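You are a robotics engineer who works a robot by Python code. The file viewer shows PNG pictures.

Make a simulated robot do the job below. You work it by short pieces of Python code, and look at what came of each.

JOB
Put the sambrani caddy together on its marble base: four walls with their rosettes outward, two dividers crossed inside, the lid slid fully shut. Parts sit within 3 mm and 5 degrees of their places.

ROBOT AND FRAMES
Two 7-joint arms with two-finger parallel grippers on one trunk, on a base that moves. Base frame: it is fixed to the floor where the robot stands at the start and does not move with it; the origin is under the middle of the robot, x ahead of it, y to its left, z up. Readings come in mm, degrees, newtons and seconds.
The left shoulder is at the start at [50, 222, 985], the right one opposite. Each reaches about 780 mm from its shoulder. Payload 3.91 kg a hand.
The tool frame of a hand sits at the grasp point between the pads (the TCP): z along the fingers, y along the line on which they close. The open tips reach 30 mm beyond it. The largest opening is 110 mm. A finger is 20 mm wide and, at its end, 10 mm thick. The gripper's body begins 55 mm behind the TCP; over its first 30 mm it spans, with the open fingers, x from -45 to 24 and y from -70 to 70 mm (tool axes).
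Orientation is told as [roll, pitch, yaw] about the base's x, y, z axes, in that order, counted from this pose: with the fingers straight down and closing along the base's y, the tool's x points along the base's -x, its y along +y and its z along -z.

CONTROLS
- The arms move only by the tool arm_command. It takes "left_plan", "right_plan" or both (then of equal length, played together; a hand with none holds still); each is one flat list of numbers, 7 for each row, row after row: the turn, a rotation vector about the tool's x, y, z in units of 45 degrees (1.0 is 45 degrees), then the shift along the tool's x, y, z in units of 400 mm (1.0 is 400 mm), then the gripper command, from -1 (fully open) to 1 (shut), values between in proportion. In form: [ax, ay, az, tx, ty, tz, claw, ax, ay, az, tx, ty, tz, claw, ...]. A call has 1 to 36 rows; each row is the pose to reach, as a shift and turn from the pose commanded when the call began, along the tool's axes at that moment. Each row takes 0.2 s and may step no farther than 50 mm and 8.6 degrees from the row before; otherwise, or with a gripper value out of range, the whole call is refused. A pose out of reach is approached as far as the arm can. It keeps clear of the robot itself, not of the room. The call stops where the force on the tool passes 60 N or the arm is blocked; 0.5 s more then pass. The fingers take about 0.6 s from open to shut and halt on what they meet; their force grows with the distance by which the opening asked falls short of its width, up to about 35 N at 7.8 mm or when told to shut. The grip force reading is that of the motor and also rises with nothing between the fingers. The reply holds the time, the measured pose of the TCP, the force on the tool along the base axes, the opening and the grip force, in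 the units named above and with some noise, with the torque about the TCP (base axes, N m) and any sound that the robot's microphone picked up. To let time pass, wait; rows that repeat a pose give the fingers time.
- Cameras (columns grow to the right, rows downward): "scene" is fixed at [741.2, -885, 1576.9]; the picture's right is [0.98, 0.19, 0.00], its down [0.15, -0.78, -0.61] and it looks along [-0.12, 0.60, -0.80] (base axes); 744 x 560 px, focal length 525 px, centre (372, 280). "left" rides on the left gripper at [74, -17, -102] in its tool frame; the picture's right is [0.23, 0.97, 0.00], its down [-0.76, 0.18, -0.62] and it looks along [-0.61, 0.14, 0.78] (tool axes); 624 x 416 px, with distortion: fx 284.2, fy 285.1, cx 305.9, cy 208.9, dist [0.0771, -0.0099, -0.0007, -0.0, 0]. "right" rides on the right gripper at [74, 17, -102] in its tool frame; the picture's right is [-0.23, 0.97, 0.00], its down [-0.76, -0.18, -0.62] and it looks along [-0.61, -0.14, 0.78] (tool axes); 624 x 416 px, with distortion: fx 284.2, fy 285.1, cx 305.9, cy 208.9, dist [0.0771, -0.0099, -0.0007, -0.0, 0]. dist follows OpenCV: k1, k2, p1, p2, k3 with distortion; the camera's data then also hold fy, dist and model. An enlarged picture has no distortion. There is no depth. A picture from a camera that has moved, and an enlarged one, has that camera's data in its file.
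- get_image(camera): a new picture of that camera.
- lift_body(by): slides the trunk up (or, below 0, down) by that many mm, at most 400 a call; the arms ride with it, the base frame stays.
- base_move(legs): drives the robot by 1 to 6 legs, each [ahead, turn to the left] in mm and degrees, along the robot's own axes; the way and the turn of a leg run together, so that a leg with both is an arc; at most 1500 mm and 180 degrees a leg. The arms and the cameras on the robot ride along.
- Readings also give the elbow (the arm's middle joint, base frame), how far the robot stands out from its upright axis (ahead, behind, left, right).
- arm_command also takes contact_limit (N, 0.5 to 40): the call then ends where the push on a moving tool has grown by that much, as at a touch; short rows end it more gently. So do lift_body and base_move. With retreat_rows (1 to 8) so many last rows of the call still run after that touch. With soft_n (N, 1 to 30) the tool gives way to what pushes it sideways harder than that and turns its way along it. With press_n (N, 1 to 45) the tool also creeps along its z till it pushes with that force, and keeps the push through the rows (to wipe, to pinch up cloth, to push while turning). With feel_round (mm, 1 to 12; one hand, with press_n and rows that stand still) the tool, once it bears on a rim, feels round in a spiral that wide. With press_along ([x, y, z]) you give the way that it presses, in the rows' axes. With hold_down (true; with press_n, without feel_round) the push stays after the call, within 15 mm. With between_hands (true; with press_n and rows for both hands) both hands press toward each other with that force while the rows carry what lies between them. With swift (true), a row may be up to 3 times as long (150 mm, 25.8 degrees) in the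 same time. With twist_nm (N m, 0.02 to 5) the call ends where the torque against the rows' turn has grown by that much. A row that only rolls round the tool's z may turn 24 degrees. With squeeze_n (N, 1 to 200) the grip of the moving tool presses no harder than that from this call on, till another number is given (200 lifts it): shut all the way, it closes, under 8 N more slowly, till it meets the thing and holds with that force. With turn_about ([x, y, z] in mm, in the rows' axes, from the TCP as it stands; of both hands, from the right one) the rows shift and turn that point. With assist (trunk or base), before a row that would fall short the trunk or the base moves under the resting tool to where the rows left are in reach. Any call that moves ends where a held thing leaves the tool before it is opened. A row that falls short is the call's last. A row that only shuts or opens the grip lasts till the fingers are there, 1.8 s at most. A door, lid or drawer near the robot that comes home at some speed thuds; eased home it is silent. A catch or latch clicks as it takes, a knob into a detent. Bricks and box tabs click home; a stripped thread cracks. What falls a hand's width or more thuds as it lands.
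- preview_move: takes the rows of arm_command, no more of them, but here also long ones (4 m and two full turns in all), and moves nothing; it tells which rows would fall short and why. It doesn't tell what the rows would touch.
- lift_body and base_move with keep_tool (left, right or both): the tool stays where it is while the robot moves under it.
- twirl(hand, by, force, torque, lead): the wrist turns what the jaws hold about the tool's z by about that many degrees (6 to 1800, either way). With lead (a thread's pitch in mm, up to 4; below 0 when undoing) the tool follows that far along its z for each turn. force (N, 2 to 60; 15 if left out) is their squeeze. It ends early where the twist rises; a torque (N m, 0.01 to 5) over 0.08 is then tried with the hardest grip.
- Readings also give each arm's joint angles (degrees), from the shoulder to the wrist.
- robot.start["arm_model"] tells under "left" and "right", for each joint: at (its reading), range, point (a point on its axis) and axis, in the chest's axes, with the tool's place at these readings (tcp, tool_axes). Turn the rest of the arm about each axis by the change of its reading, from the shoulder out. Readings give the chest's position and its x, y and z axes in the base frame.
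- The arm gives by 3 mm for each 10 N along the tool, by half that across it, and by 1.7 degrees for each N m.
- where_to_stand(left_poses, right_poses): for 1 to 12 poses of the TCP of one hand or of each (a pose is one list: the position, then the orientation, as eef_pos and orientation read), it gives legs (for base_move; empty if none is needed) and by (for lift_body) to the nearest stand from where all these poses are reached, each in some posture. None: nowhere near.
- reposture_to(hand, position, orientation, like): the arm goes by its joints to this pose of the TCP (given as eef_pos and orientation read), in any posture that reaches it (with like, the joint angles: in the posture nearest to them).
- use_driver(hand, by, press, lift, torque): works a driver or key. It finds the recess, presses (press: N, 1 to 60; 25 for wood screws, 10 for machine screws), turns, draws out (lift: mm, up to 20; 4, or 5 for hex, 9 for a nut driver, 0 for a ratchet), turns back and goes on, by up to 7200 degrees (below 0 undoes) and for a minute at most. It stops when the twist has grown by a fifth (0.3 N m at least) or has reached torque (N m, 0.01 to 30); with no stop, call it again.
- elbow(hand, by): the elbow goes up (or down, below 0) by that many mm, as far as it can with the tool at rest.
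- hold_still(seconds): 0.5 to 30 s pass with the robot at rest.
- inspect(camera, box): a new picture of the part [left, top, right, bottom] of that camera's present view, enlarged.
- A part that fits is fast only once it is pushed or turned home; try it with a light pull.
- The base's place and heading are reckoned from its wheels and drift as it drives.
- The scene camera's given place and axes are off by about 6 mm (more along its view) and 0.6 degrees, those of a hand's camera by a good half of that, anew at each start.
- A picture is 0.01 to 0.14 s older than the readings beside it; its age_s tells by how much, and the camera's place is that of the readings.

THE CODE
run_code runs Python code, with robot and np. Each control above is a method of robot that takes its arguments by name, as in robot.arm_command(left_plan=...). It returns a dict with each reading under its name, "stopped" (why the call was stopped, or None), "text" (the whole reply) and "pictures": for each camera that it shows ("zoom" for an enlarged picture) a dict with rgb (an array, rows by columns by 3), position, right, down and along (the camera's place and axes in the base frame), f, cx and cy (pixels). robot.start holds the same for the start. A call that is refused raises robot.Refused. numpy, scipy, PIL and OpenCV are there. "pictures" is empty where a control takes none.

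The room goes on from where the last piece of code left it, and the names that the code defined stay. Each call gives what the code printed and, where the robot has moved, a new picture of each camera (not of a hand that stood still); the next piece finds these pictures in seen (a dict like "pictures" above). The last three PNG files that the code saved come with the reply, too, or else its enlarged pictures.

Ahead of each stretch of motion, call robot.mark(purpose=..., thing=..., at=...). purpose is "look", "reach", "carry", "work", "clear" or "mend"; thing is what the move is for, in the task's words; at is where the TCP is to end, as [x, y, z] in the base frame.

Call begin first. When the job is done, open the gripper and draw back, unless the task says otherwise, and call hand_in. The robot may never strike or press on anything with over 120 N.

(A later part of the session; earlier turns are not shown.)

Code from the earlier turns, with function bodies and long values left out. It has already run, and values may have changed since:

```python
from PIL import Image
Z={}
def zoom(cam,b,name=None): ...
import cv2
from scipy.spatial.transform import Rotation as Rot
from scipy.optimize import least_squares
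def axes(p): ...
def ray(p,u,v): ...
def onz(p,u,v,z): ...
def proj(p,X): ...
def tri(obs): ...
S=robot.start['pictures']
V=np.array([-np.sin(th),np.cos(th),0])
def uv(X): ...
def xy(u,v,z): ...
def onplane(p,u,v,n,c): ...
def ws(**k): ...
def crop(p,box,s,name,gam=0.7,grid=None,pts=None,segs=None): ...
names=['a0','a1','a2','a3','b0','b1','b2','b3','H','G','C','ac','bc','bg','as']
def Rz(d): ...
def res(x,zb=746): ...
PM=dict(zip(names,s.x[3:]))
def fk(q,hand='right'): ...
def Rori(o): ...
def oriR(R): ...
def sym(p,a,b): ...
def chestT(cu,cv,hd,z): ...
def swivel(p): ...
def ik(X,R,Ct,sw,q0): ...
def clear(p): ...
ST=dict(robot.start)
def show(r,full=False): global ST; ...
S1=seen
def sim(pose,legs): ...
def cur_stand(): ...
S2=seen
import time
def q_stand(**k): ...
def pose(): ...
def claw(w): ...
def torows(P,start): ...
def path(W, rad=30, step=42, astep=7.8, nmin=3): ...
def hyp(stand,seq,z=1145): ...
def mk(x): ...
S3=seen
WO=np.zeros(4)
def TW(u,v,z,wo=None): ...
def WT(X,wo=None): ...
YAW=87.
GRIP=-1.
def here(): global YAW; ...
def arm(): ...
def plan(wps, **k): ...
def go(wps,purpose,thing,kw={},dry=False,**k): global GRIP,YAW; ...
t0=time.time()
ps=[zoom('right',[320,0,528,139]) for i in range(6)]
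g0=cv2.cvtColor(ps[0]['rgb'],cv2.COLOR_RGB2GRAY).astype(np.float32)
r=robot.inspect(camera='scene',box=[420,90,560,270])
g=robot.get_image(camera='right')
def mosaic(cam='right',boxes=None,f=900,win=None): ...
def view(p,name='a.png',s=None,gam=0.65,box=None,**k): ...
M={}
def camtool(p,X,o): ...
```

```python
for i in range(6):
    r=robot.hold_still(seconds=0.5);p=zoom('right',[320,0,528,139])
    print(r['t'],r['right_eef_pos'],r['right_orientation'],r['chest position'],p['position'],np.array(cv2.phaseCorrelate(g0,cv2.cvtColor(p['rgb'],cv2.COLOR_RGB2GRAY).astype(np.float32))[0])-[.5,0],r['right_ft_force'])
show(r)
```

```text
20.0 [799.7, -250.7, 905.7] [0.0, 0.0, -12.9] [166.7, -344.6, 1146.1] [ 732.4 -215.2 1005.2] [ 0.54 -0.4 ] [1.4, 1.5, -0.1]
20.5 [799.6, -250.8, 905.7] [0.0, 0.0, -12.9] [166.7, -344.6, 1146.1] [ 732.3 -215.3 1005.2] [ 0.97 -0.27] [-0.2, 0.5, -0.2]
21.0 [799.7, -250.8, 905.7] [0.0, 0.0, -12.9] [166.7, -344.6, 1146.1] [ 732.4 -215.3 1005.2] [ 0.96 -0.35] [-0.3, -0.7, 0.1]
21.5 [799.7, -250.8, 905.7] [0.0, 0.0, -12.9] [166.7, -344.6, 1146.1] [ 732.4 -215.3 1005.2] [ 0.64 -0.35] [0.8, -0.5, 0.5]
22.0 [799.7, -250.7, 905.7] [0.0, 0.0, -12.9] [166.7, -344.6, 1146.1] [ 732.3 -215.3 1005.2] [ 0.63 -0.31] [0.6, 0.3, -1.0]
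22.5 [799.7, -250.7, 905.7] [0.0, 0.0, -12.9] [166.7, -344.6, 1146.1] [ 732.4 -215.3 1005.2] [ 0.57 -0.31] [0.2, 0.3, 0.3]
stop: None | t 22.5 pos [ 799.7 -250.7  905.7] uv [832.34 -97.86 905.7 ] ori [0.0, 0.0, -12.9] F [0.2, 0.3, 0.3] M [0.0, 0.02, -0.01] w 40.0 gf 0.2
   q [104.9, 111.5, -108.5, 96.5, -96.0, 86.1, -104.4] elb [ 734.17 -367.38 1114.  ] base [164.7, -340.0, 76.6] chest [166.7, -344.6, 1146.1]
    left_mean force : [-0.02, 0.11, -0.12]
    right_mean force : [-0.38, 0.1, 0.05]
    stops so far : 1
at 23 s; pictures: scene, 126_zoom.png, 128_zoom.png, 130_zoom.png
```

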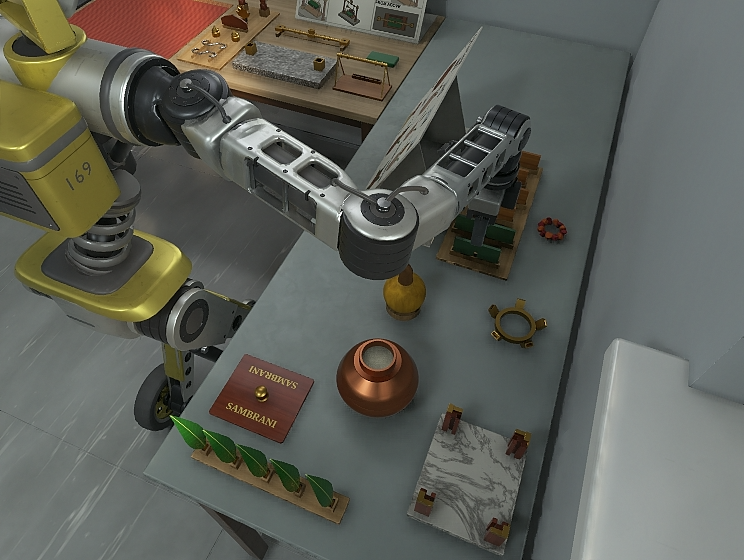

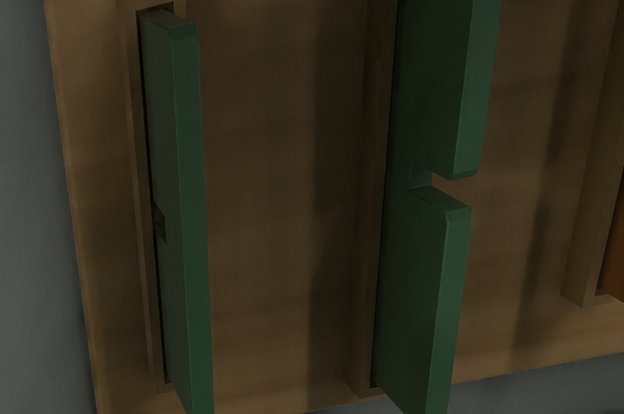

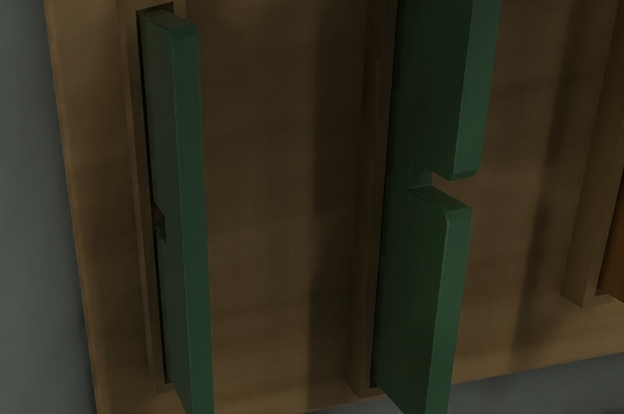

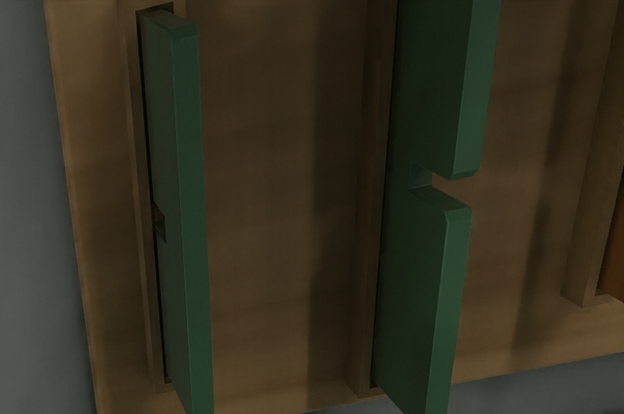

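```python
def multi(items,name):
    ims=[crop(p,tuple(int(x) for x in b),s,name,g,grid) for p,b,s,g,grid in items]
    I=Image.new('RGB',(sum(i.width for i in ims),max(i.height for i in ims)));x=0
    for i in ims: I.paste(i,(x,0));x+=i.width
    I.save(name)
multi([(M[0],(700,480,860,680),4,.5,20),(M[0],(1040,420,1200,620),4,.5,20)],'a.png')
multi([(Z['r1'],(0,10,160,210),4,.5,20),(Z['r2r'],(504,80,624,290),4,.5,20)],'b.png')
```

```text
at 23 s; pictures: a.png, b.png
```

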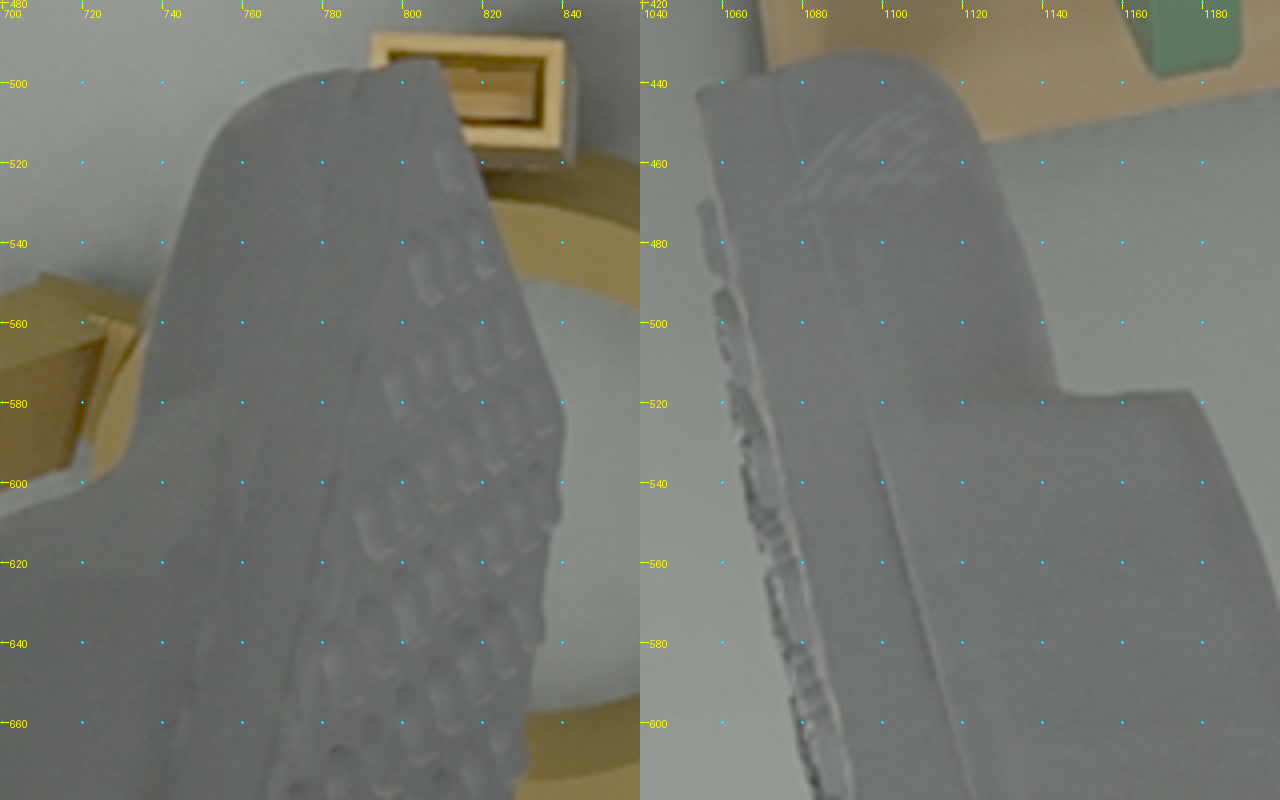

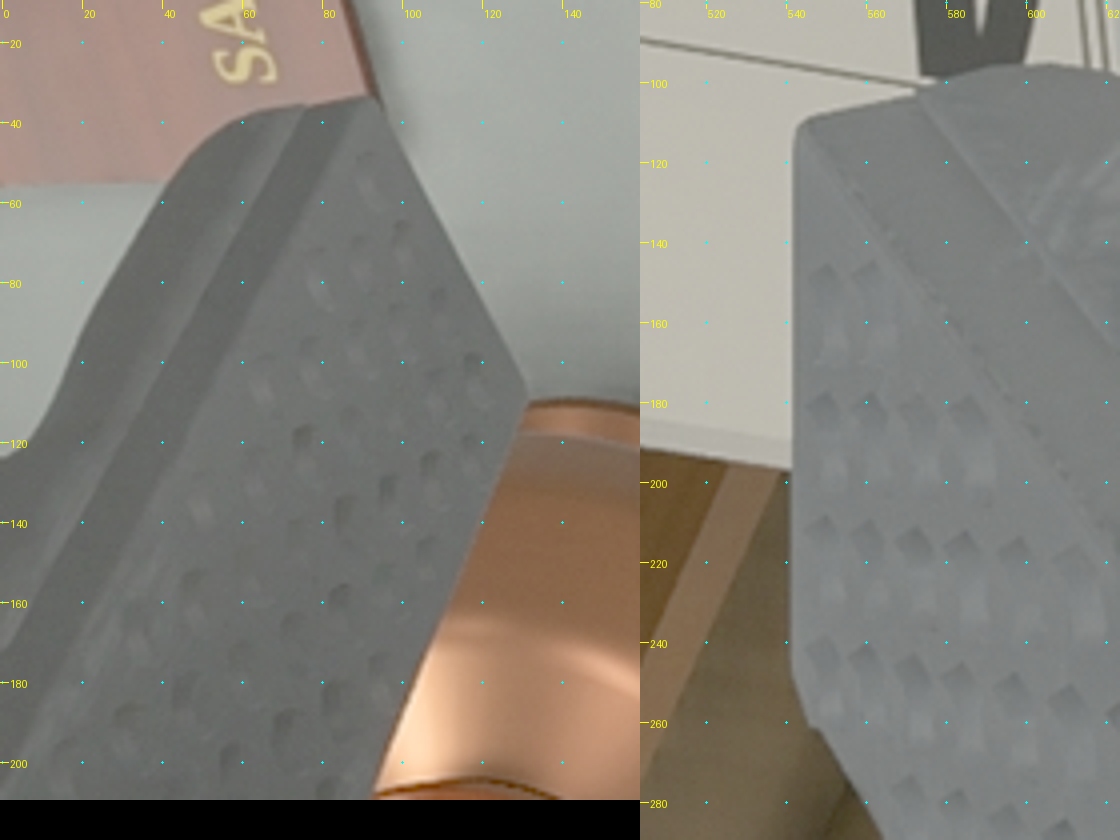

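```python
RN=np.array([[-226.7,973.96,-0.3],[-762.2,-177.6,-622.5],[-606.4,-140.9,782.6]]).T/1000
u_,_,v_=np.linalg.svd(RN);RN=u_@v_;TN=np.array([74,17.2,-101.8])
def pj(p,Xc): Xc=np.atleast_2d(Xc);return Xc[:,:2]/Xc[:,2:]*p['f']+[p['cx'],p['cy']]
FO=[(M[0],40,-1,1,808,494),(M[0],40,-1,-1,841.5,583),(M[0],40,1,1,1053,441.5),(Z['r1'],109.9,-1,1,92.7,33),(Z['r1'],109.9,-1,-1,132,107.5),(Z['r2r'],109.9,1,1,542,109),(Z['r2r'],109.9,1,-1,541,249)]
def rv(d): return Rot.from_rotvec(np.radians(d)).as_matrix()
def f(x):
    t=TN+x[:3];R=rv(x[3:6])@RN;o=[]
    for p,w,sy,sx,a,b in FO: o+=list(pj(p,(np.array([sx*x[6],sy*(w/2+x[7]),30])-t)@R)[0]-[a,b])
    return np.r_[o,x[:3]/3,x[3:6]/.35,(x[7]-.4)/.5]
s=least_squares(f,[0,0,0,0,0,0,10,.4]);print(s.x,s.fun,np.sqrt(np.diag(np.linalg.inv(s.jac.T@s.jac))))
HE=s.x[:6].copy()
```

```text
[ 4.09 -0.36 -1.73  0.01  0.03  0.05  9.59  0.7 ] [ 0.41 -0.72 -0.09  1.31 -0.29  0.37 -0.19 -0.24 -0.12 -0.43 -0.23  0.29
  0.4  -0.61  1.36 -0.12 -0.58  0.04  0.1   0.15  0.59] [0.8  0.7  0.65 0.21 0.32 0.13 0.08 0.16]
at 23 s; pictures: none, as the robot has not moved
```

```python
from scipy.ndimage import map_coordinates,gaussian_filter1d
import itertools
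def box(lo,hi,R=np.eye(3),t=np.zeros(3)):
    lo,hi=np.minimum(lo,hi).astype(float),np.maximum(lo,hi).astype(float);return (R,R@((lo+hi)/2)+t,(hi-lo)/2)
EDG=[(np.insert([a,b],k,-1).astype(float),np.insert([a,b],k,1).astype(float),k) for k in range(3) for a in (-1,1) for b in (-1,1)]
def hidden(o,X,B):
    h=np.zeros(len(X),bool)
    for R,c,hf in B:
        a=(o-c)@R;d=(X-o)@R;d=np.where(abs(d)<1e-9,1e-9,d);hs=hf-.03
        t1=(-hs-a)/d;t2=(hs-a)/d;tn=np.minimum(t1,t2).max(1);tf=np.maximum(t1,t2).min(1)
        h|=(tn<tf)&(tn<1)&(tf>0)
    return h
def gripper(X,R,w):
    B=[box([-45,-74,-85],[26,74,-51],R,X)]
    for s in (-1,1): B+=[box([-12,s*w/2,0],[12.5,s*(w/2+13),32],R,X),box([-13,s*w/2,-55],[13,s*(w/2+19),12],R,X),box([-15,s*w/2,-55],[18,s*(w/2+22),-45],R,X)]
    return B
def cpose(p): return np.array(p['position'],float),axes(p)
def pp(p,X): o,A=p['_c'] if '_c' in p else cpose(p);return pj(p,(np.atleast_2d(X)-o)@A)
def sethand(p,X=None,R=None):
    # camera from the TCP reading and the calibrated mount
    if X is None: X=pose()[0]
    if R is None: R=p.get('Rt',axes(p)@RN.T)
    p['Xt'],p['Rt']=X,R;p['_c']=(X+R@(TN+HE[:3]),R@rv(HE[3:6])@RN);p['occ']=gripper(X,R,p['w']);return p
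def samples(p,B,ds=2.5,extra=[]):
    o=(p['_c'] if '_c' in p else cpose(p))[0];I=[];L=[];D=[]
    for i,(R,c,hf) in enumerate(B):
        for a,b,k in EDG:
            n=max(1,int(2*hf[k]/ds));
            for t in (np.arange(n)+.5)/n: I.append(i);L.append(a+(b-a)*t);D.append(R[:,k])
    I,L,D=np.array(I),np.array(L),np.array(D);X=pts(B,I,L)
    A=(p['_c'] if '_c' in p else cpose(p))[1]
    q=pp(p,X);h,w=p['rgb'].shape[:2]
    ok=~hidden(o,X,B+extra+p.get('occ',[]))&(q[:,0]>22)&(q[:,0]<w-22)&(q[:,1]>20)&(q[:,1]<h-16)&((X-o)@A[:,2]>20)
    return I[ok],L[ok],X[ok],D[ok]
def pts(B,I,L):
    Rr=np.array([b[0] for b in B])[I];c=np.array([b[1] for b in B])[I];hf=np.array([b[2] for b in B])[I]
    return c+np.einsum('nij,nj->ni',Rr,L*hf)
def measure(p,X,D,r,ds=2.5,thr=0.006):
    if '_g' not in p: p['_g']=np.sqrt(p['rgb'].astype(np.float32)/255)
    q=pp(p,X);t=pp(p,X+D*ds*.45)-q;ln=np.linalg.norm(t,axis=1);n=np.c_[-t[:,1],t[:,0]]/ln[:,None]
    k=np.arange(-r-3,r+3.01,.5);a=np.linspace(-1,1,7)
    G=q[:,None,None]+n[:,None,None]*k[None,:,None,None]+t[:,None,None]*a[None,None,:,None]
    pr=np.stack([map_coordinates(p['_g'][...,c],[G[...,1],G[...,0]],order=1,mode='nearest').mean(2) for c in range(3)],-1)
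    g=np.linalg.norm(gaussian_filter1d(pr,2,axis=1,order=1),axis=2)*2
    pk=np.zeros_like(g,bool);pk[:,1:-1]=(g[:,1:-1]>g[:,:-2])&(g[:,1:-1]>=g[:,2:])
    sc=np.sqrt(g)*pk*(abs(k)<=r)*np.exp(-.5*(k/r)**2);j=np.clip(sc.argmax(1),1,len(k)-2);ii=np.arange(len(j))
    y0,y1,y2=g[ii,j-1],g[ii,j],g[ii,j+1];off=k[j]+.25*(y0-y2)/np.minimum(y0-2*y1+y2,-1e-9)
    w=np.clip(y1/.02,0,1)*(y1>thr)*(sc.max(1)>0)*(ln>.7)
    return q+n*np.clip(off,-r-1,r+1)[:,None],n,w
def fit(model,x0,pics,rs=(14,9,6,4,3),sig=None,extra=[],ds=2.5,vb=True):
    x=np.array(x0,float);x0=x.copy();sig=np.full(len(x),100.) if sig is None else np.array(sig,float)
    multi_=isinstance(model,list)
    for r in rs:
        ob=[]
        for i,p in enumerate(pics):
            m=model[i] if multi_ else model
            I,L,X,D=samples(p,m(x),ds,extra);ob.append((m,p,I,L)+measure(p,X,D,r,ds))
        def raw(x): return np.concatenate([((pp(p,pts(m(x),I,L))-q)*n).sum(1) for m,p,I,L,q,n,w in ob])
        w0=np.concatenate([o[-1] for o in ob]);e=raw(x)
        for it in range(4):
            c=max(r*(1,.5,.3,.25)[it],1.);w=w0/(1+(e/c)**2)
            J=np.array([(raw(x+d)-e)/1e-3 for d in np.eye(len(x))*1e-3]).T
            Hs=J.T@(J*w[:,None])+np.diag(1/sig**2);x=x-np.linalg.solve(Hs,J.T@(w*e)+(x-x0)/sig**2);e=raw(x)
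    inl=(abs(e)<1.5)&(w0>0)
    fit.score=inl.sum()/len(e);fit.sd=np.sqrt(np.diag(np.linalg.inv(Hs)))
    if vb: print('fit',x,'n',len(e),'inl %.2f rms %.2f'%(fit.score,np.std(e[inl])))
    return x
def overlay(p,B,name='a.png',extra=[],pad=40,box_=None,ds=1.2,s=None):
    I,L,X,D=samples(p,B,ds,extra);q=pp(p,X);h,w=p['rgb'].shape[:2]
    bx=box_ or (max(0,q[:,0].min()-pad),max(0,q[:,1].min()-pad),min(w,q[:,0].max()+pad),min(h,q[:,1].max()+pad))
    return view(p,name,box=bx,s=s,segs=list(zip(q,pp(p,X+D*.25))))
def plate(c,yaw,L,H=50,th=6,roll=0,pitch=0):
    R=Rot.from_euler('xyz',[roll,pitch,yaw],degrees=True).as_matrix();return box([-L/2,-th/2,-H],[L/2,th/2,0],R,np.array(c,float))
RK={}
for n,c in dict(w4=[(531,89),(1175,248),(1169,266),(525,105)],w3=[(522,307),(1023,433),(1017,451),(516,324)],w2=[(350,493),(1032,673),(1026,694),(344,512)],w1=[(338,738),(868,882),(862,903),(331,757)]).items():
    P=np.array([uv(onz(Z['walls'],a/1.964-.5,b/1.964-.5,790)) for a,b in c]);RK[n]=P.mean(0)
    print(n,P.mean(0),(P[1]+P[2]-P[0]-P[3])/2,(P[0]+P[1]-P[2]-P[3])/2)
vv=RK['w1'][1]-3
print('rosette',[uv(onplane(Z['walls'],a/1.964-.5,b/1.964-.5,V,vv)) for a,b in [(575,877),(556,990),(492,912),(643,948),(814,1060)]],uv(onplane(Z['walls'],261/1.964,970/1.964,V,vv-4)))
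sethand(M[0],np.array([799.7,-250.5,905.7]))
def hz(p,a,b,z):
    o,A=p['_c'];d=A@np.array([(a-p['cx'])/p['f'],(b-p['cy'])/p['f'],1]);return o+d*(z-o[2])/d[2]
for z in (780,790,800): print(z,[WT(hz(M[0],*q,z))[:2] for q in [(1675,347.5),(1701,342),(1774.5,8),(1804.5,8),(1157,28),(1178,436)]])
```

```text
w4 [837.34 303.28 790.  ] [124.24  -1.46   0.  ] [-0.02  5.4   0.  ]
w3 [836.36 240.42 790.  ] [94.01 -0.55  0.  ] [-0.06  5.23  0.  ]
w2 [835.37 177.78 790.  ] [124.74  -1.5    0.  ] [-0.21  5.57  0.  ]
w1 [834.76 115.21 790.  ] [94.34 -0.97  0.  ] [-0.12  5.26  0.  ]
rosette [array([833.73, 112.21, 778.37]), array([835.38, 112.21, 750.84]), array([821.17, 112.21, 765.12]), array([848.21, 112.21, 766.23]), array([881.98, 112.21, 750.9 ])] [783.91 108.21 740.04]
780 [array([889.68, 111.95]), array([889.65, 118.1 ]), array([815.63, 112.73]), array([817.07, 118.84]), array([789.47, -13.28]), array([885.27, -15.02])]
790 [array([884.09, 104.65]), array([884.06, 110.53]), array([813.27, 105.39]), array([814.65, 111.24]), array([788.25, -15.12]), array([879.87, -16.78])]
800 [array([878.49,  97.35]), array([878.46, 102.96]), array([810.9 ,  98.06]), array([812.22, 103.64]), array([787.02, -16.96]), array([874.47, -18.55])]
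at 23 s; pictures: none, as the robot has not moved
```

```python
r=go([(838,70,870,0,claw(36)),(837,108,845,0,claw(36))],'reach','short wall',rad=40)
MID=[[x,y,x+180,y+120] for y in (0,90,180) for x in (150,300)]
M[1]=sethand(mosaic(boxes=MID+[[0,0,180,120],[444,0,624,120],[0,100,180,220],[444,100,624,220]]));view(M[1],grid=100)
```

```text
stop: None | t 24.5 pos [839.1 -74.3 843.1] uv [838.31  82.78 843.1 ] ori [-0.1, 0.0, -12.9] F [0.1, 1.1, -0.4] M [0.01, -0.01, -0.02] w 37.1 gf 0.0
   q [91.1, 70.3, -118.8, 57.1, -73.8, 67.3, -107.1] elb [ 731.92 -162.63 1139.4 ] base [164.7, -340.0, 76.6] chest [167.4, -344.5, 1147.1]
    right joints allow a turn about the tool's z of : [280.0, -60.0]
    stops so far : 1
   tcp [838.52 108.16 843.1   -0.1    0.     0.02   0.35] sh [ 466.76 -256.86 1147.1 ] el [ 741.82 -141.78 1139.68] wr [ 838.49  108.59 1033.3 ] swivel 25 card 139
at 25 s; pictures: scene, right, a.png
```

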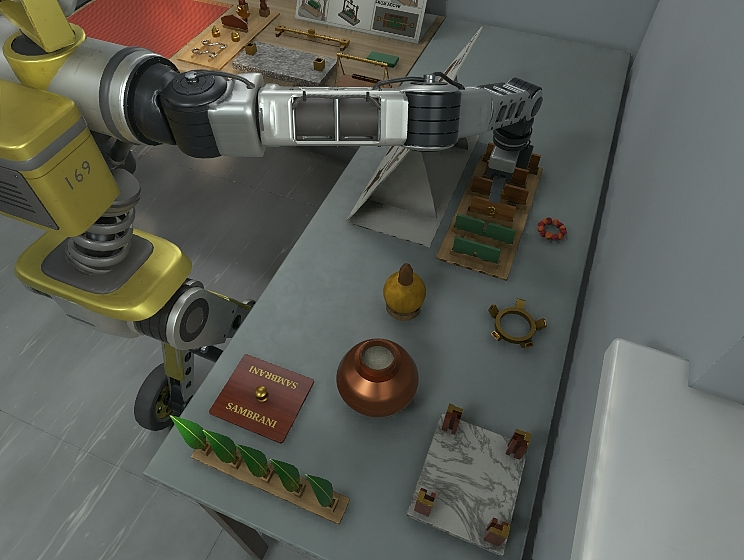

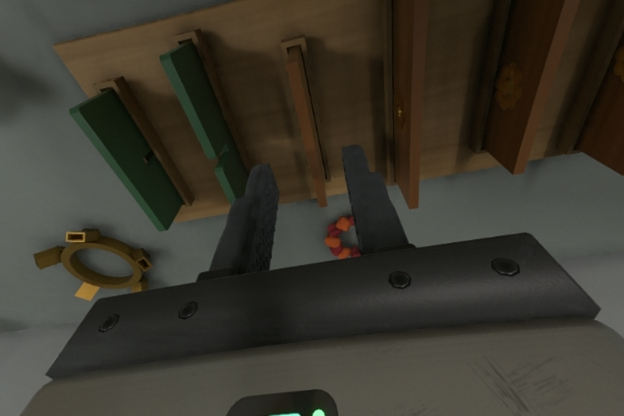

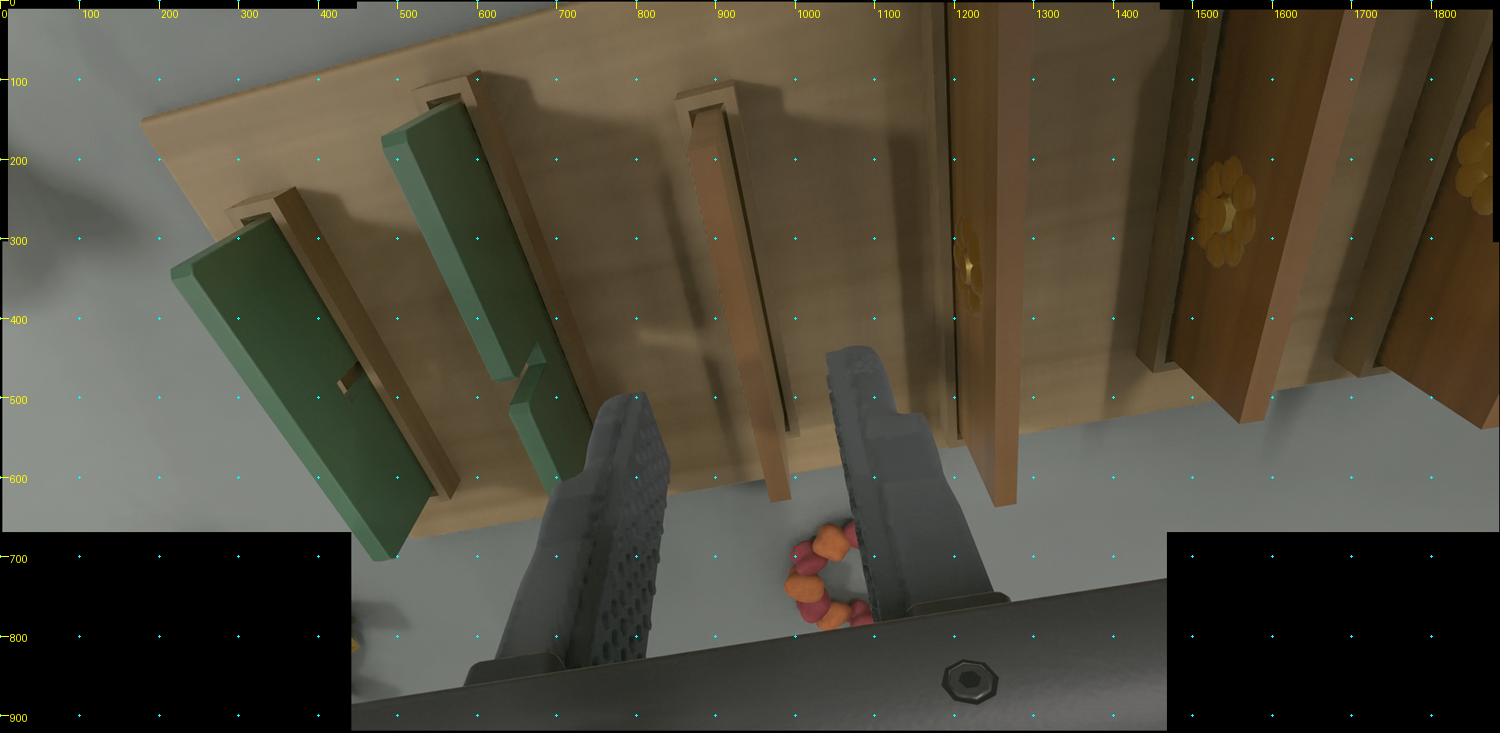

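```python
def tobase(B,c,yaw,wo=None,tilt=(0,0)):
    wo=WO if wo is None else wo
    R=Rz(yaw-10.7+wo[2])@rv([tilt[0],tilt[1],0]);t=TW(*c,wo);return [(R@b[0],R@b[1]+t,b[2]) for b in B]
# rack frame: origin at the top centre of wall w1; d: pitch,Ls,Ll,th,dLdiv,dHdiv,sock top,sock half in,sock half out,sock end in,sock end out,board z,board half u,board v0
RD=np.array([62.6,94.2,124.3,6,0,-3,-39,4,7,1.5,4.5,-50,74.5,-156])
def rack(d=RD,off=np.zeros((6,2)),present=range(6)):
    B=[box([-d[12],d[13],d[11]-8],[d[12],d[0]-d[13],d[11]])]
    for i in range(6):
        v=(i-2)*d[0];L=d[1+i%2]/2;dv=i<2
        if i in present:
            Lp=L+dv*d[4]/2;B.append(box([-Lp+off[i,0],v+off[i,1]-d[3]/2,d[11]],[Lp+off[i,0],v+off[i,1]+d[3]/2,dv*d[5]]))
        for s in (-1,1):
            B+=[box([-L-d[10],v+s*d[7],d[11]],[L+d[10],v+s*d[8],d[6]]),box([s*(L+d[9]),v-d[8],d[11]],[s*(L+d[10]),v+d[8],d[6]])]
    return B
x1=fit(lambda x:tobase(rack(),x[:3],x[3]),[837,108,790,0],[M[1]],rs=(20,14,9,6,4,3))
x0_=fit(lambda x:tobase(rack(),x[:3],x[3]),[837,108,790,0],[M[0]])
O4=np.zeros(4)
xs=fit(lambda x:tobase(rack(),[x[0],x[1],790],x[2],O4),[834.8,115.2,-.6],[Z['walls'],Z['div']],rs=(9,6,4,3))
overlay(M[1],tobase(rack(),x1[:3],x1[3]))
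```

```text
fit [838.86 109.13 785.74  -0.78] n 1716 inl 0.62 rms 0.79
fit [838.94 110.13 787.47  -1.01] n 936 inl 0.67 rms 0.80
fit [834.83 115.36  -0.75] n 2687 inl 0.66 rms 0.60
at 25 s; pictures: a.png
```

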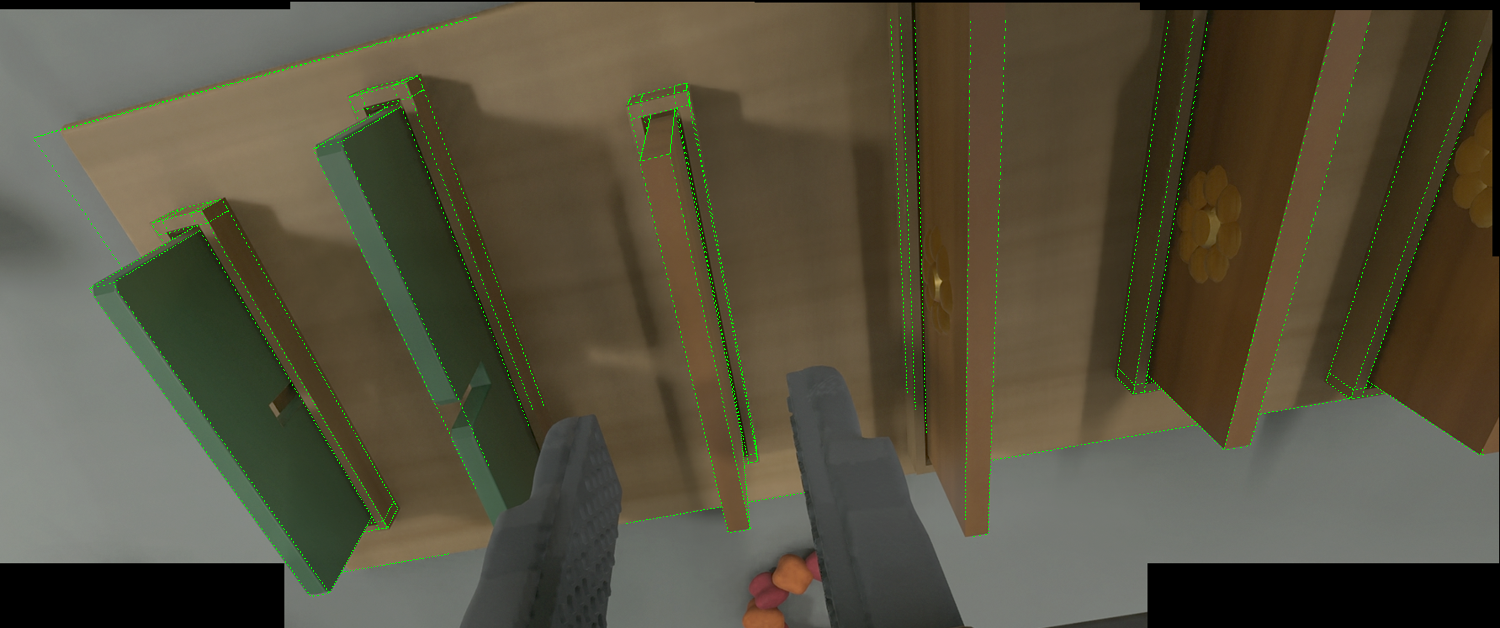

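```python
def camtcp(p): R=axes(p)@RN.T;return p['position']-R@TN
for k in (0,1): print(k,WT(M[k]['Xt'])-WT(camtcp(M[k])))
RD[13]=-151
def mk(i,wo):
    return lambda x:tobase(rack(np.r_[62.6,x[18:31]],x[31:43].reshape(6,2)),x[6*i:6*i+3],x[6*i+3],wo,x[6*i+4:6*i+6])
x=np.r_[x0_,0,0,x1,0,0,xs[0],xs[1],790,xs[2],0,0,RD[1:],np.zeros(12)]
t0=time.time()
x=fit([mk(0,WO),mk(1,WO),mk(2,O4),mk(2,O4)],x,[M[0],M[1],Z['walls'],Z['div']],rs=(6,4,3,2.5),sig=[100]*31+[.1]*12,vb=False)
print(fit.score,time.time()-t0);print(x[:18].reshape(3,6));print(x[18:31]);print(x[31:].reshape(6,2))
XR=x.copy()
```

```text
0 [-0.5  -2.45  2.19]
1 [ 0.06 -1.28 -1.07]
0.8783658310120706 2.4180405139923096
[[839.03 110.52 786.8   -0.93  -0.03  -0.1 ]
 [838.95 109.21 785.48  -0.71   0.01  -0.26]
 [835.07 112.21 792.99  -0.74  -0.2   -0.08]]
[  93.83  124.1     6.06    0.73   -2.34  -38.21    4.6     7.46    1.64
    4.61  -50.4    75.   -150.84]
[[-0.25 -0.1 ]
 [-0.22 -0.11]
 [-0.13 -0.06]
 [-0.04 -0.01]
 [ 0.06  0.06]
 [ 0.08 -0.04]]
at 25 s; pictures: none, as the robot has not moved
```

```python
RD=np.array([62,93,123,6,0.7,-2.3,-38,4.5,7.5,1.6,4.5,-50,74.3,-149.4])
x1=fit(lambda x:tobase(rack(RD),x[:3],x[3],None,x[4:6]),[838.2,109.4,787,-.7,0,-.2],[M[1]],rs=(6,4,3))
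def run(P,purpose,thing,kw={},end=None):
    # P: list of (u,v,z,roll,pitch,yaw,claw) rows in the table frame
    global YAW,GRIP
    rows=torows([(TW(*q[:3]),Rz(WO[2]-10.7)@Rori(q[3:6]),float(q[6])) for q in P],pose())
    robot.mark(purpose=purpose,thing=thing,at=[float(x) for x in TW(*P[-1][:3])])
    r=robot.arm_command(right_plan=rows,**kw);YAW=P[-1][5];GRIP=P[-1][6];show(r);arm();return r
def setgrip(g,purpose,thing,kw={}):
    global GRIP
    robot.mark(purpose=purpose,thing=thing,at=list(ST['right_eef_pos']))
    r=robot.arm_command(right_plan=[0,0,0,0,0,0,g],**kw);GRIP=g;show(r);return r
r=go([(x1[0],x1[1],x1[2]+19,x1[3],claw(24))],'reach','short wall',step=15)
M[2]=sethand(mosaic(boxes=MID));x2=fit(lambda x:tobase(rack(RD),x[:3],x[3],None,x[4:6]),x1,[M[2]]);print(here(),WT(M[2]['Xt'])-WT(camtcp(M[2])))
overlay(M[2],tobase(rack(RD),x2[:3],x2[3],None,x2[4:]))
view(zoom('scene',[440,160,564,253]),'b.png')
```

```text
fit [838.04 109.32 787.19  -0.74   0.03  -0.28] n 1748 inl 0.82 rms 0.52
stop: None | t 25.9 pos [838.5 -72.8 807.2] uv [837.44  84.15 807.2 ] ori [0.0, 0.0, -13.9] F [0.0, 0.6, 0.0] M [0.0, -0.03, -0.03] w 22.7 gf 0.0
   q [84.1, 67.0, -118.2, 52.5, -69.9, 62.4, -108.4] elb [ 725.95 -148.8  1126.6 ] base [164.7, -340.0, 76.6] chest [167.4, -344.4, 1147.1]
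    right joints allow a turn about the tool's z of : [280.0, -60.0]
    stops so far : 1
   tcp [837.6  109.48 807.2    0.     0.    -0.98   0.56] sh [ 466.74 -256.76 1147.1 ] el [ 734.67 -127.79 1124.06] wr [837.9  109.88 996.75] swivel 30 card 121
fit [837.14 109.52 787.92  -0.83  -0.06  -0.11] n 939 inl 0.79 rms 0.45
[837.6  109.48 807.2    0.     0.    -0.98   0.56] [-0.2  -0.99  0.25]
at 26 s; pictures: scene, right, a.png, b.png
```

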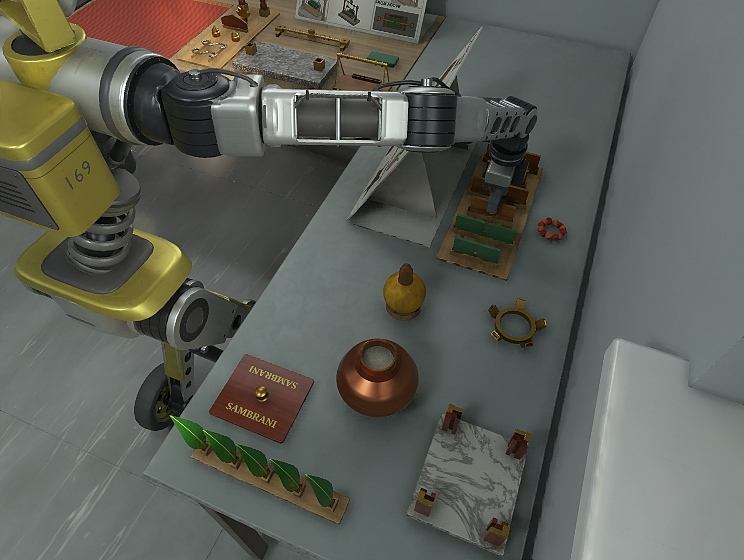

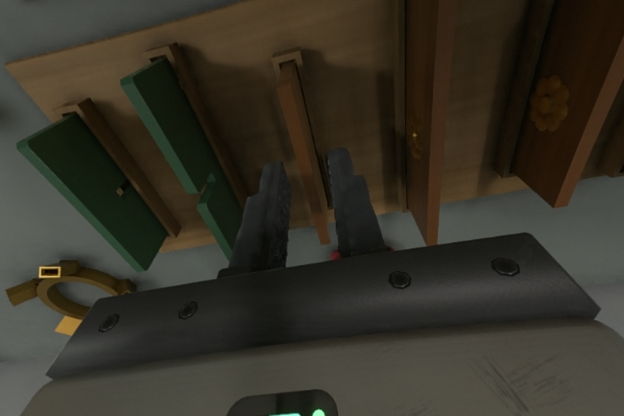

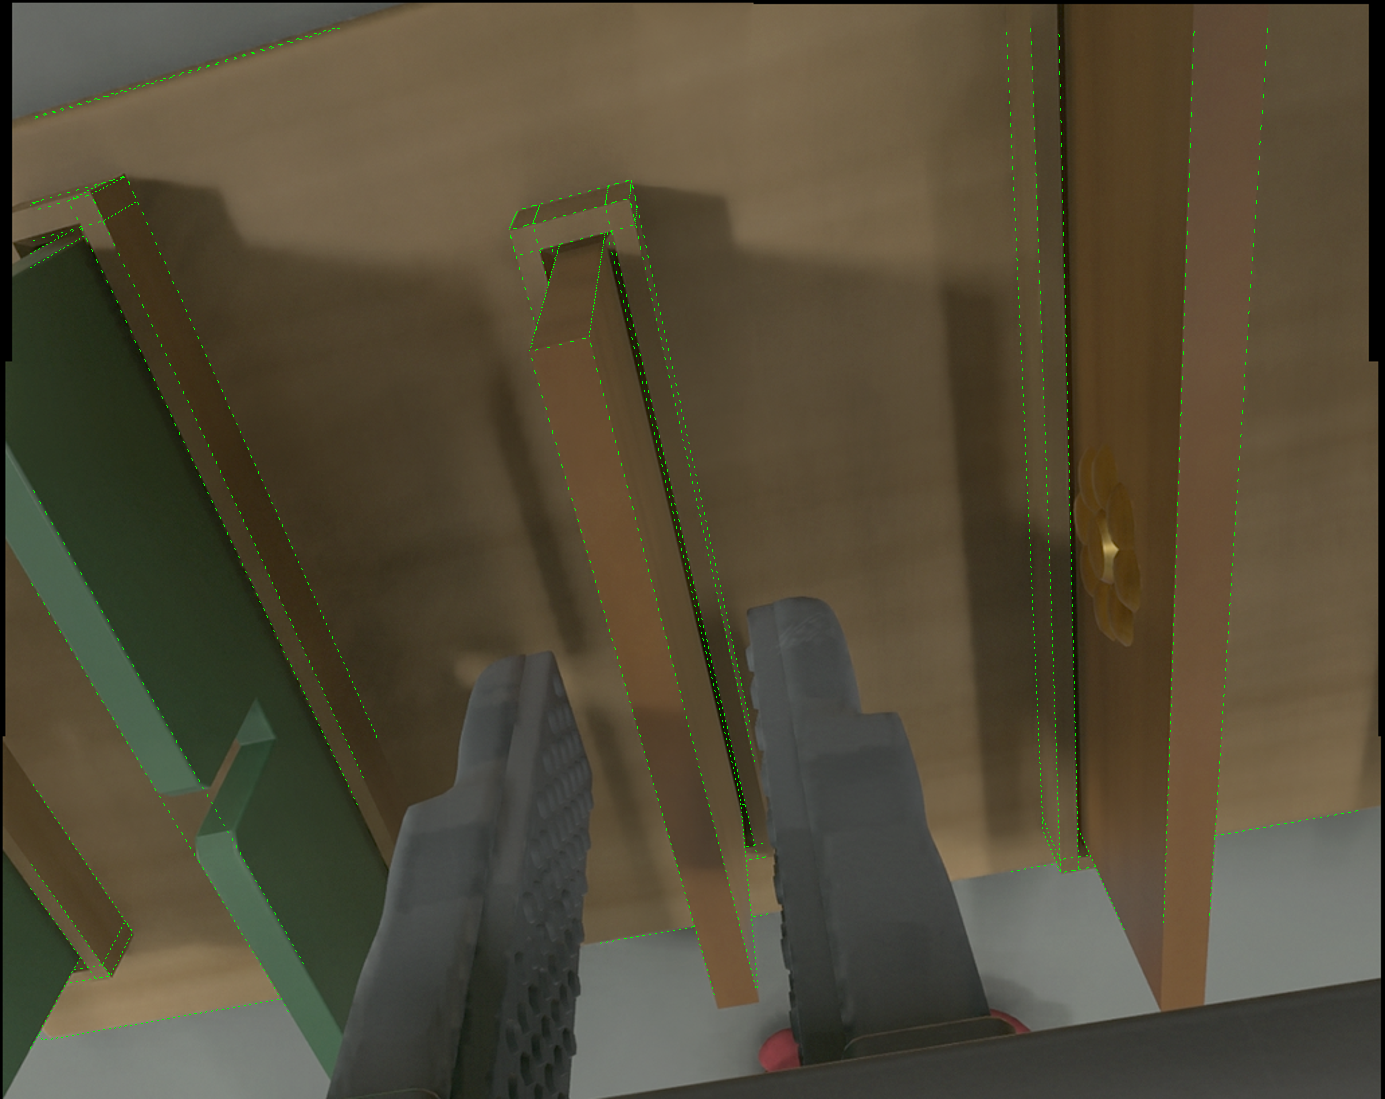

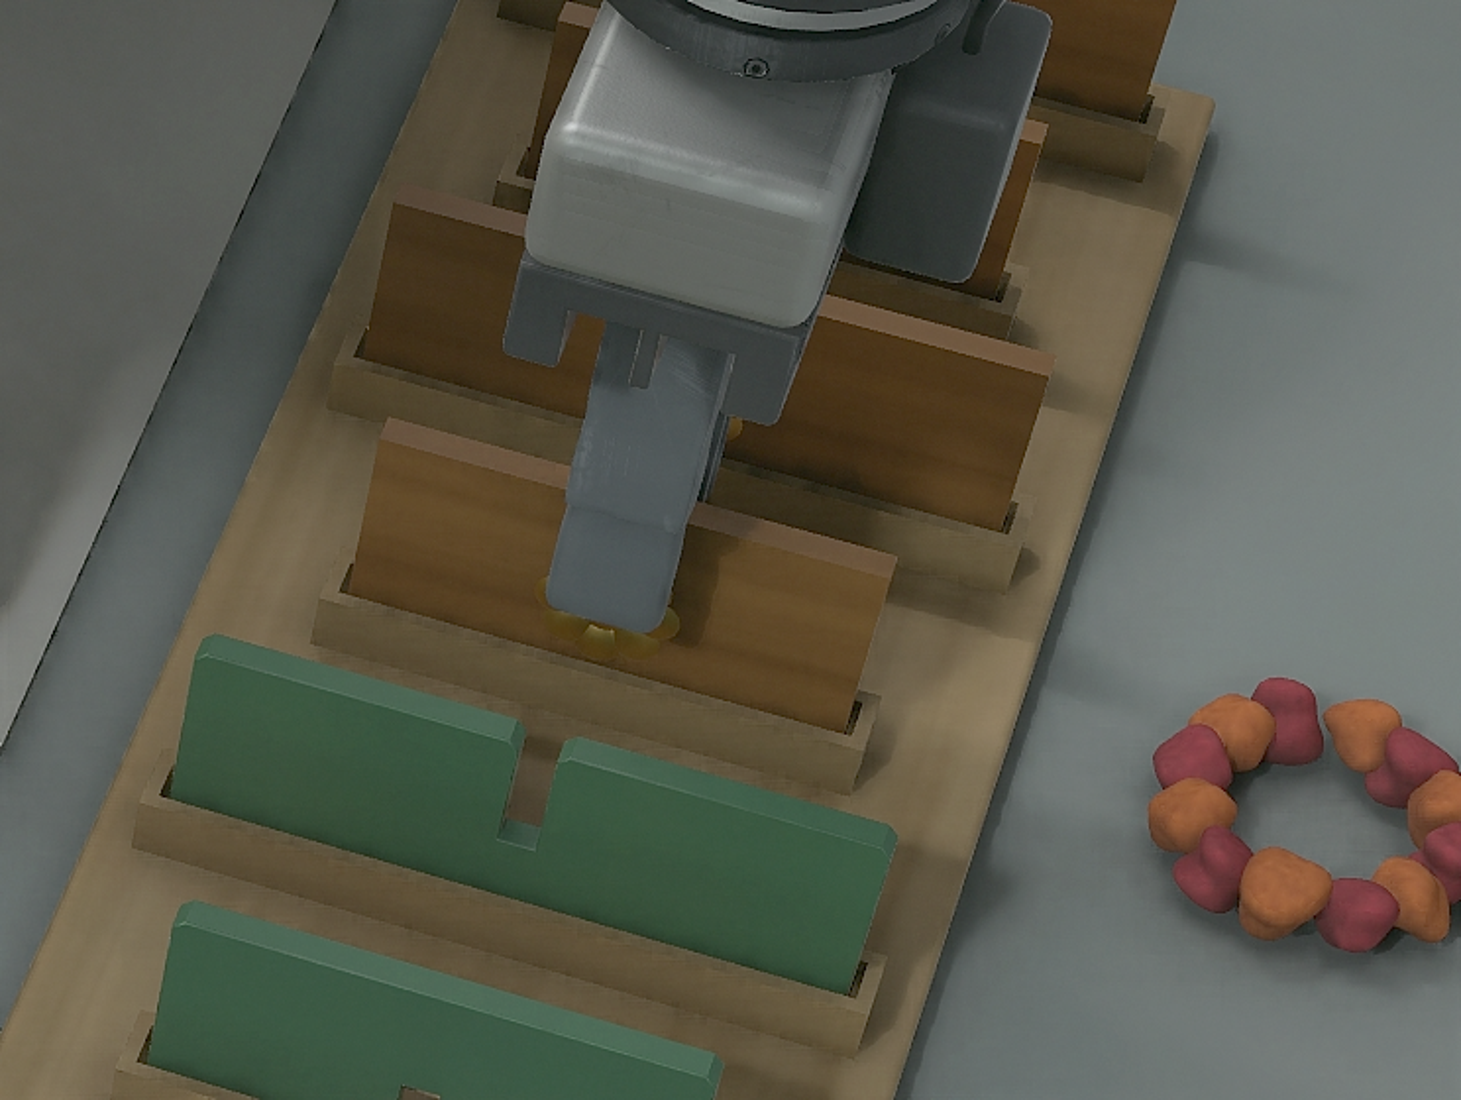

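```python
r=setgrip(1,'reach','short wall')
view(zoom('scene',[440,160,564,253]),'b.png',s=1.5)
M[3]=sethand(mosaic(boxes=MID))
def held(p,h,L,H=50):
    # h: x,y,z of the top centre in the tool frame; turns about tool x,y,z
    R=p['Rt']@rv(h[3:6]);return [box([-L/2,-3,0],[L/2,3,H],R,p['Xt']+p['Rt']@h[:3])]
x3=fit(lambda x:tobase(rack(RD,present=[0,1,3,4,5]),x[:3],x[3],None,x[4:6]),x2,[M[3]],extra=held(M[3],np.array([0,0,19,0,0,0]),93))
h=fit(lambda h:held(M[3],h,93),[.4,0,19.3,0,0,0],[M[3]],rs=(6,4,3),extra=tobase(rack(RD,present=[]),x3[:3],x3[3]))
overlay(M[3],held(M[3],h,93),pad=150)
```

```text
stop: None | t 26.5 pos [838.4 -72.7 807.3] uv [837.32  84.23 807.3 ] ori [0.0, 0.0, -13.8] F [-0.3, 0.2, 0.3] M [0.01, 0.03, -0.01] w 4.8 gf 34.7
   q [84.1, 67.0, -118.2, 52.5, -69.9, 62.4, -108.4] elb [ 725.95 -148.8  1126.6 ] base [164.7, -340.0, 76.6] chest [167.4, -344.4, 1147.1]
    left_mean force : [-0.26, 0.03, -0.07]
    right_mean force : [0.29, -0.16, 0.18]
    right joints allow a turn about the tool's z of : [280.0, -60.0]
    stops so far : 1
fit [836.76 109.59 788.04  -0.84  -0.04  -0.17] n 763 inl 0.80 rms 0.49
fit [ 0.93  0.11 17.91 -0.79  0.3   0.01] n 67 inl 0.90 rms 0.28
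at 27 s; pictures: scene, right, b.png, a.png
```

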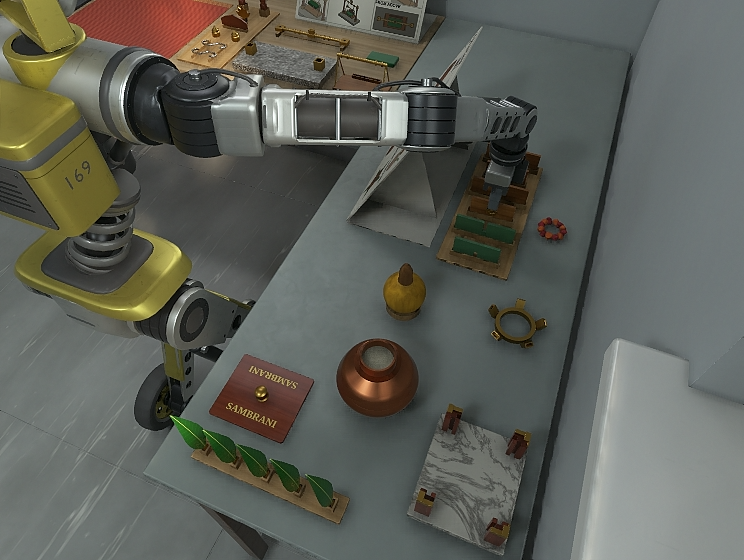

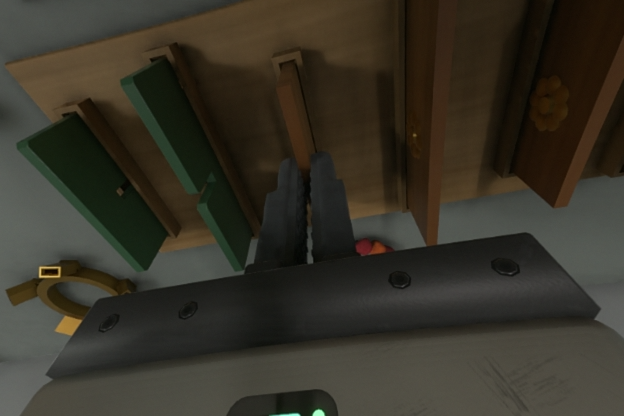

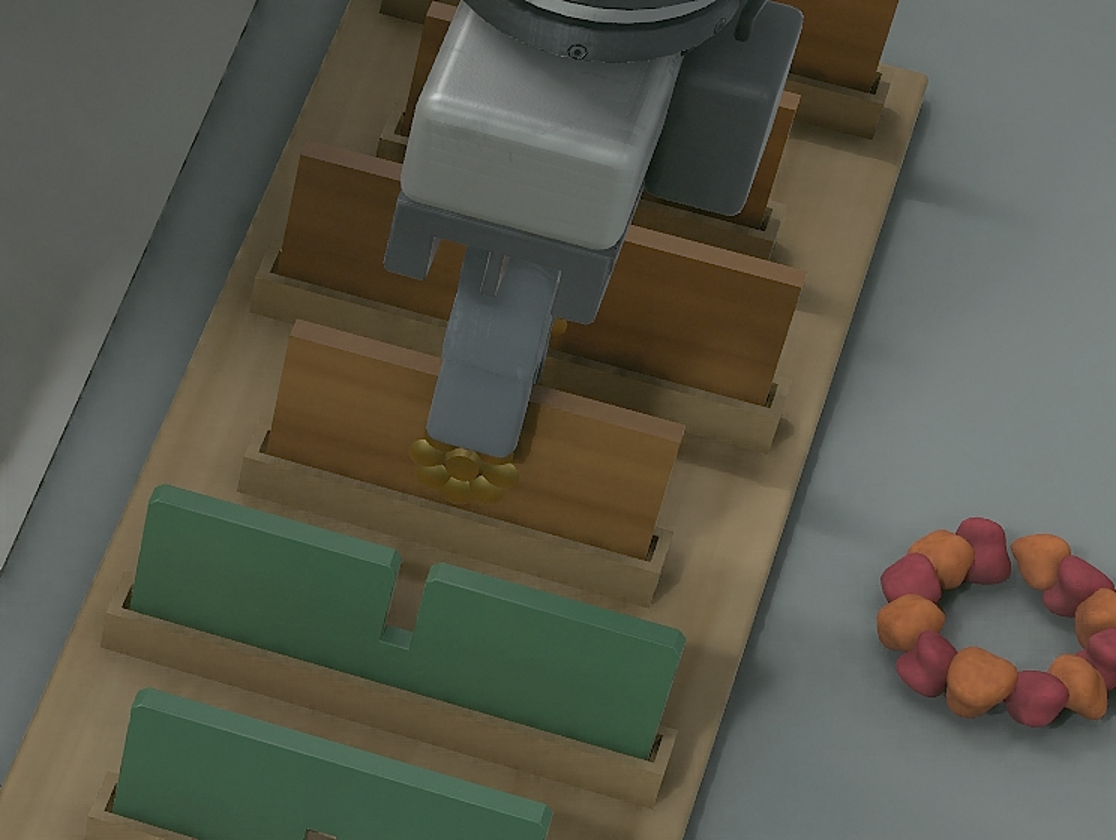

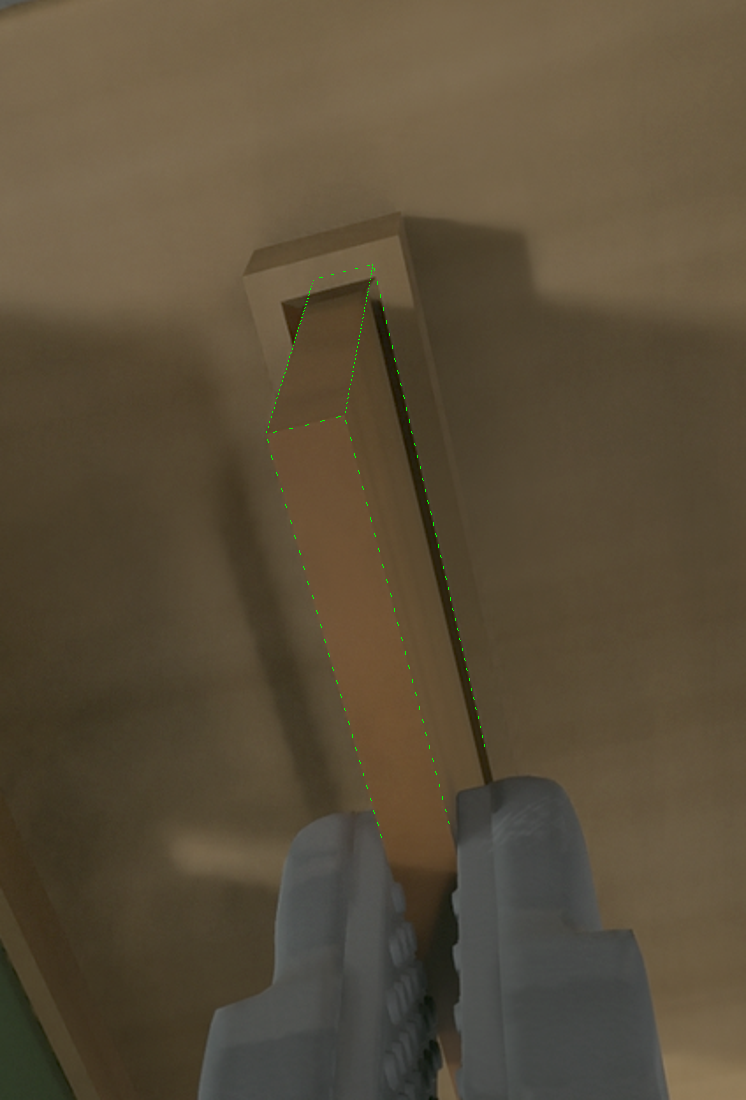

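```python
CD=np.array([PM[n] for n in names])*0.9886
def caddy(d=None,marble=True):
    d=CD if d is None else d
    a0,a1,a2,a3,b0,b1,b2,b3,H,G,C,ac,bc,bg,as_=d;B=[]
    for s in (-1,1):
        for t in (-1,1):
            for lo,hi in [((a0,b0,0),(a1,b1,H)),((a1,b1,0),(a3,b3,H)),((a2,b0,0),(a3,b1,H)),((a0,b2,0),(a1,b3,H)),((a0,bg,H),(a3,b3,G)),((ac,bc,G),(a3,b3,C))]+([((as_,b0,H),(a3,bg,G))] if s>0 else []):
                B.append(box(np.array(lo)*[s,t,1],np.array(hi)*[s,t,1]))
    return B
xc=fit(lambda x:tobase(caddy(),x[:3],x[3]),[942.8,-442.8,741.5,-.5],[M[0]],sig=[5,5,.1,.05])
r=go([(837.5,109.5,884,-.9,1),(900,-90,886,-70,1),(942.8,-376.8,883,-180.5,1)],'carry','short wall',rad=[22,100])
```

```text
fit [ 943.05 -447.6   741.5    -0.51] n 364 inl 0.64 rms 0.54
stop: None | t 32.9 pos [ 832.6 -569.1  882.5] uv [ 923.79 -404.62  882.5 ] ori [0.2, 0.1, 166.8] F [-0.5, 0.5, -0.7] M [0.02, 0.0, -0.01] w 4.8 gf 35.0
   q [103.9, 140.2, -98.4, 72.1, -100.5, 87.3, 22.8] elb [ 647.97 -487.47 1089.5 ] base [164.7, -340.0, 76.6] chest [166.1, -344.9, 1144.4]
    right joints allow a turn about the tool's z of : [150.0, -190.0]
    stops so far : 1
   tcp [ 942.8  -375.57  882.5     0.2     0.1  -180.28    1.  ] sh [ 465.59 -257.54 1144.38] el [ 669.82 -467.87 1089.6 ] wr [ 942.95 -375.92 1072.52] swivel -7 card 371
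at 33 s; pictures: scene, right
```

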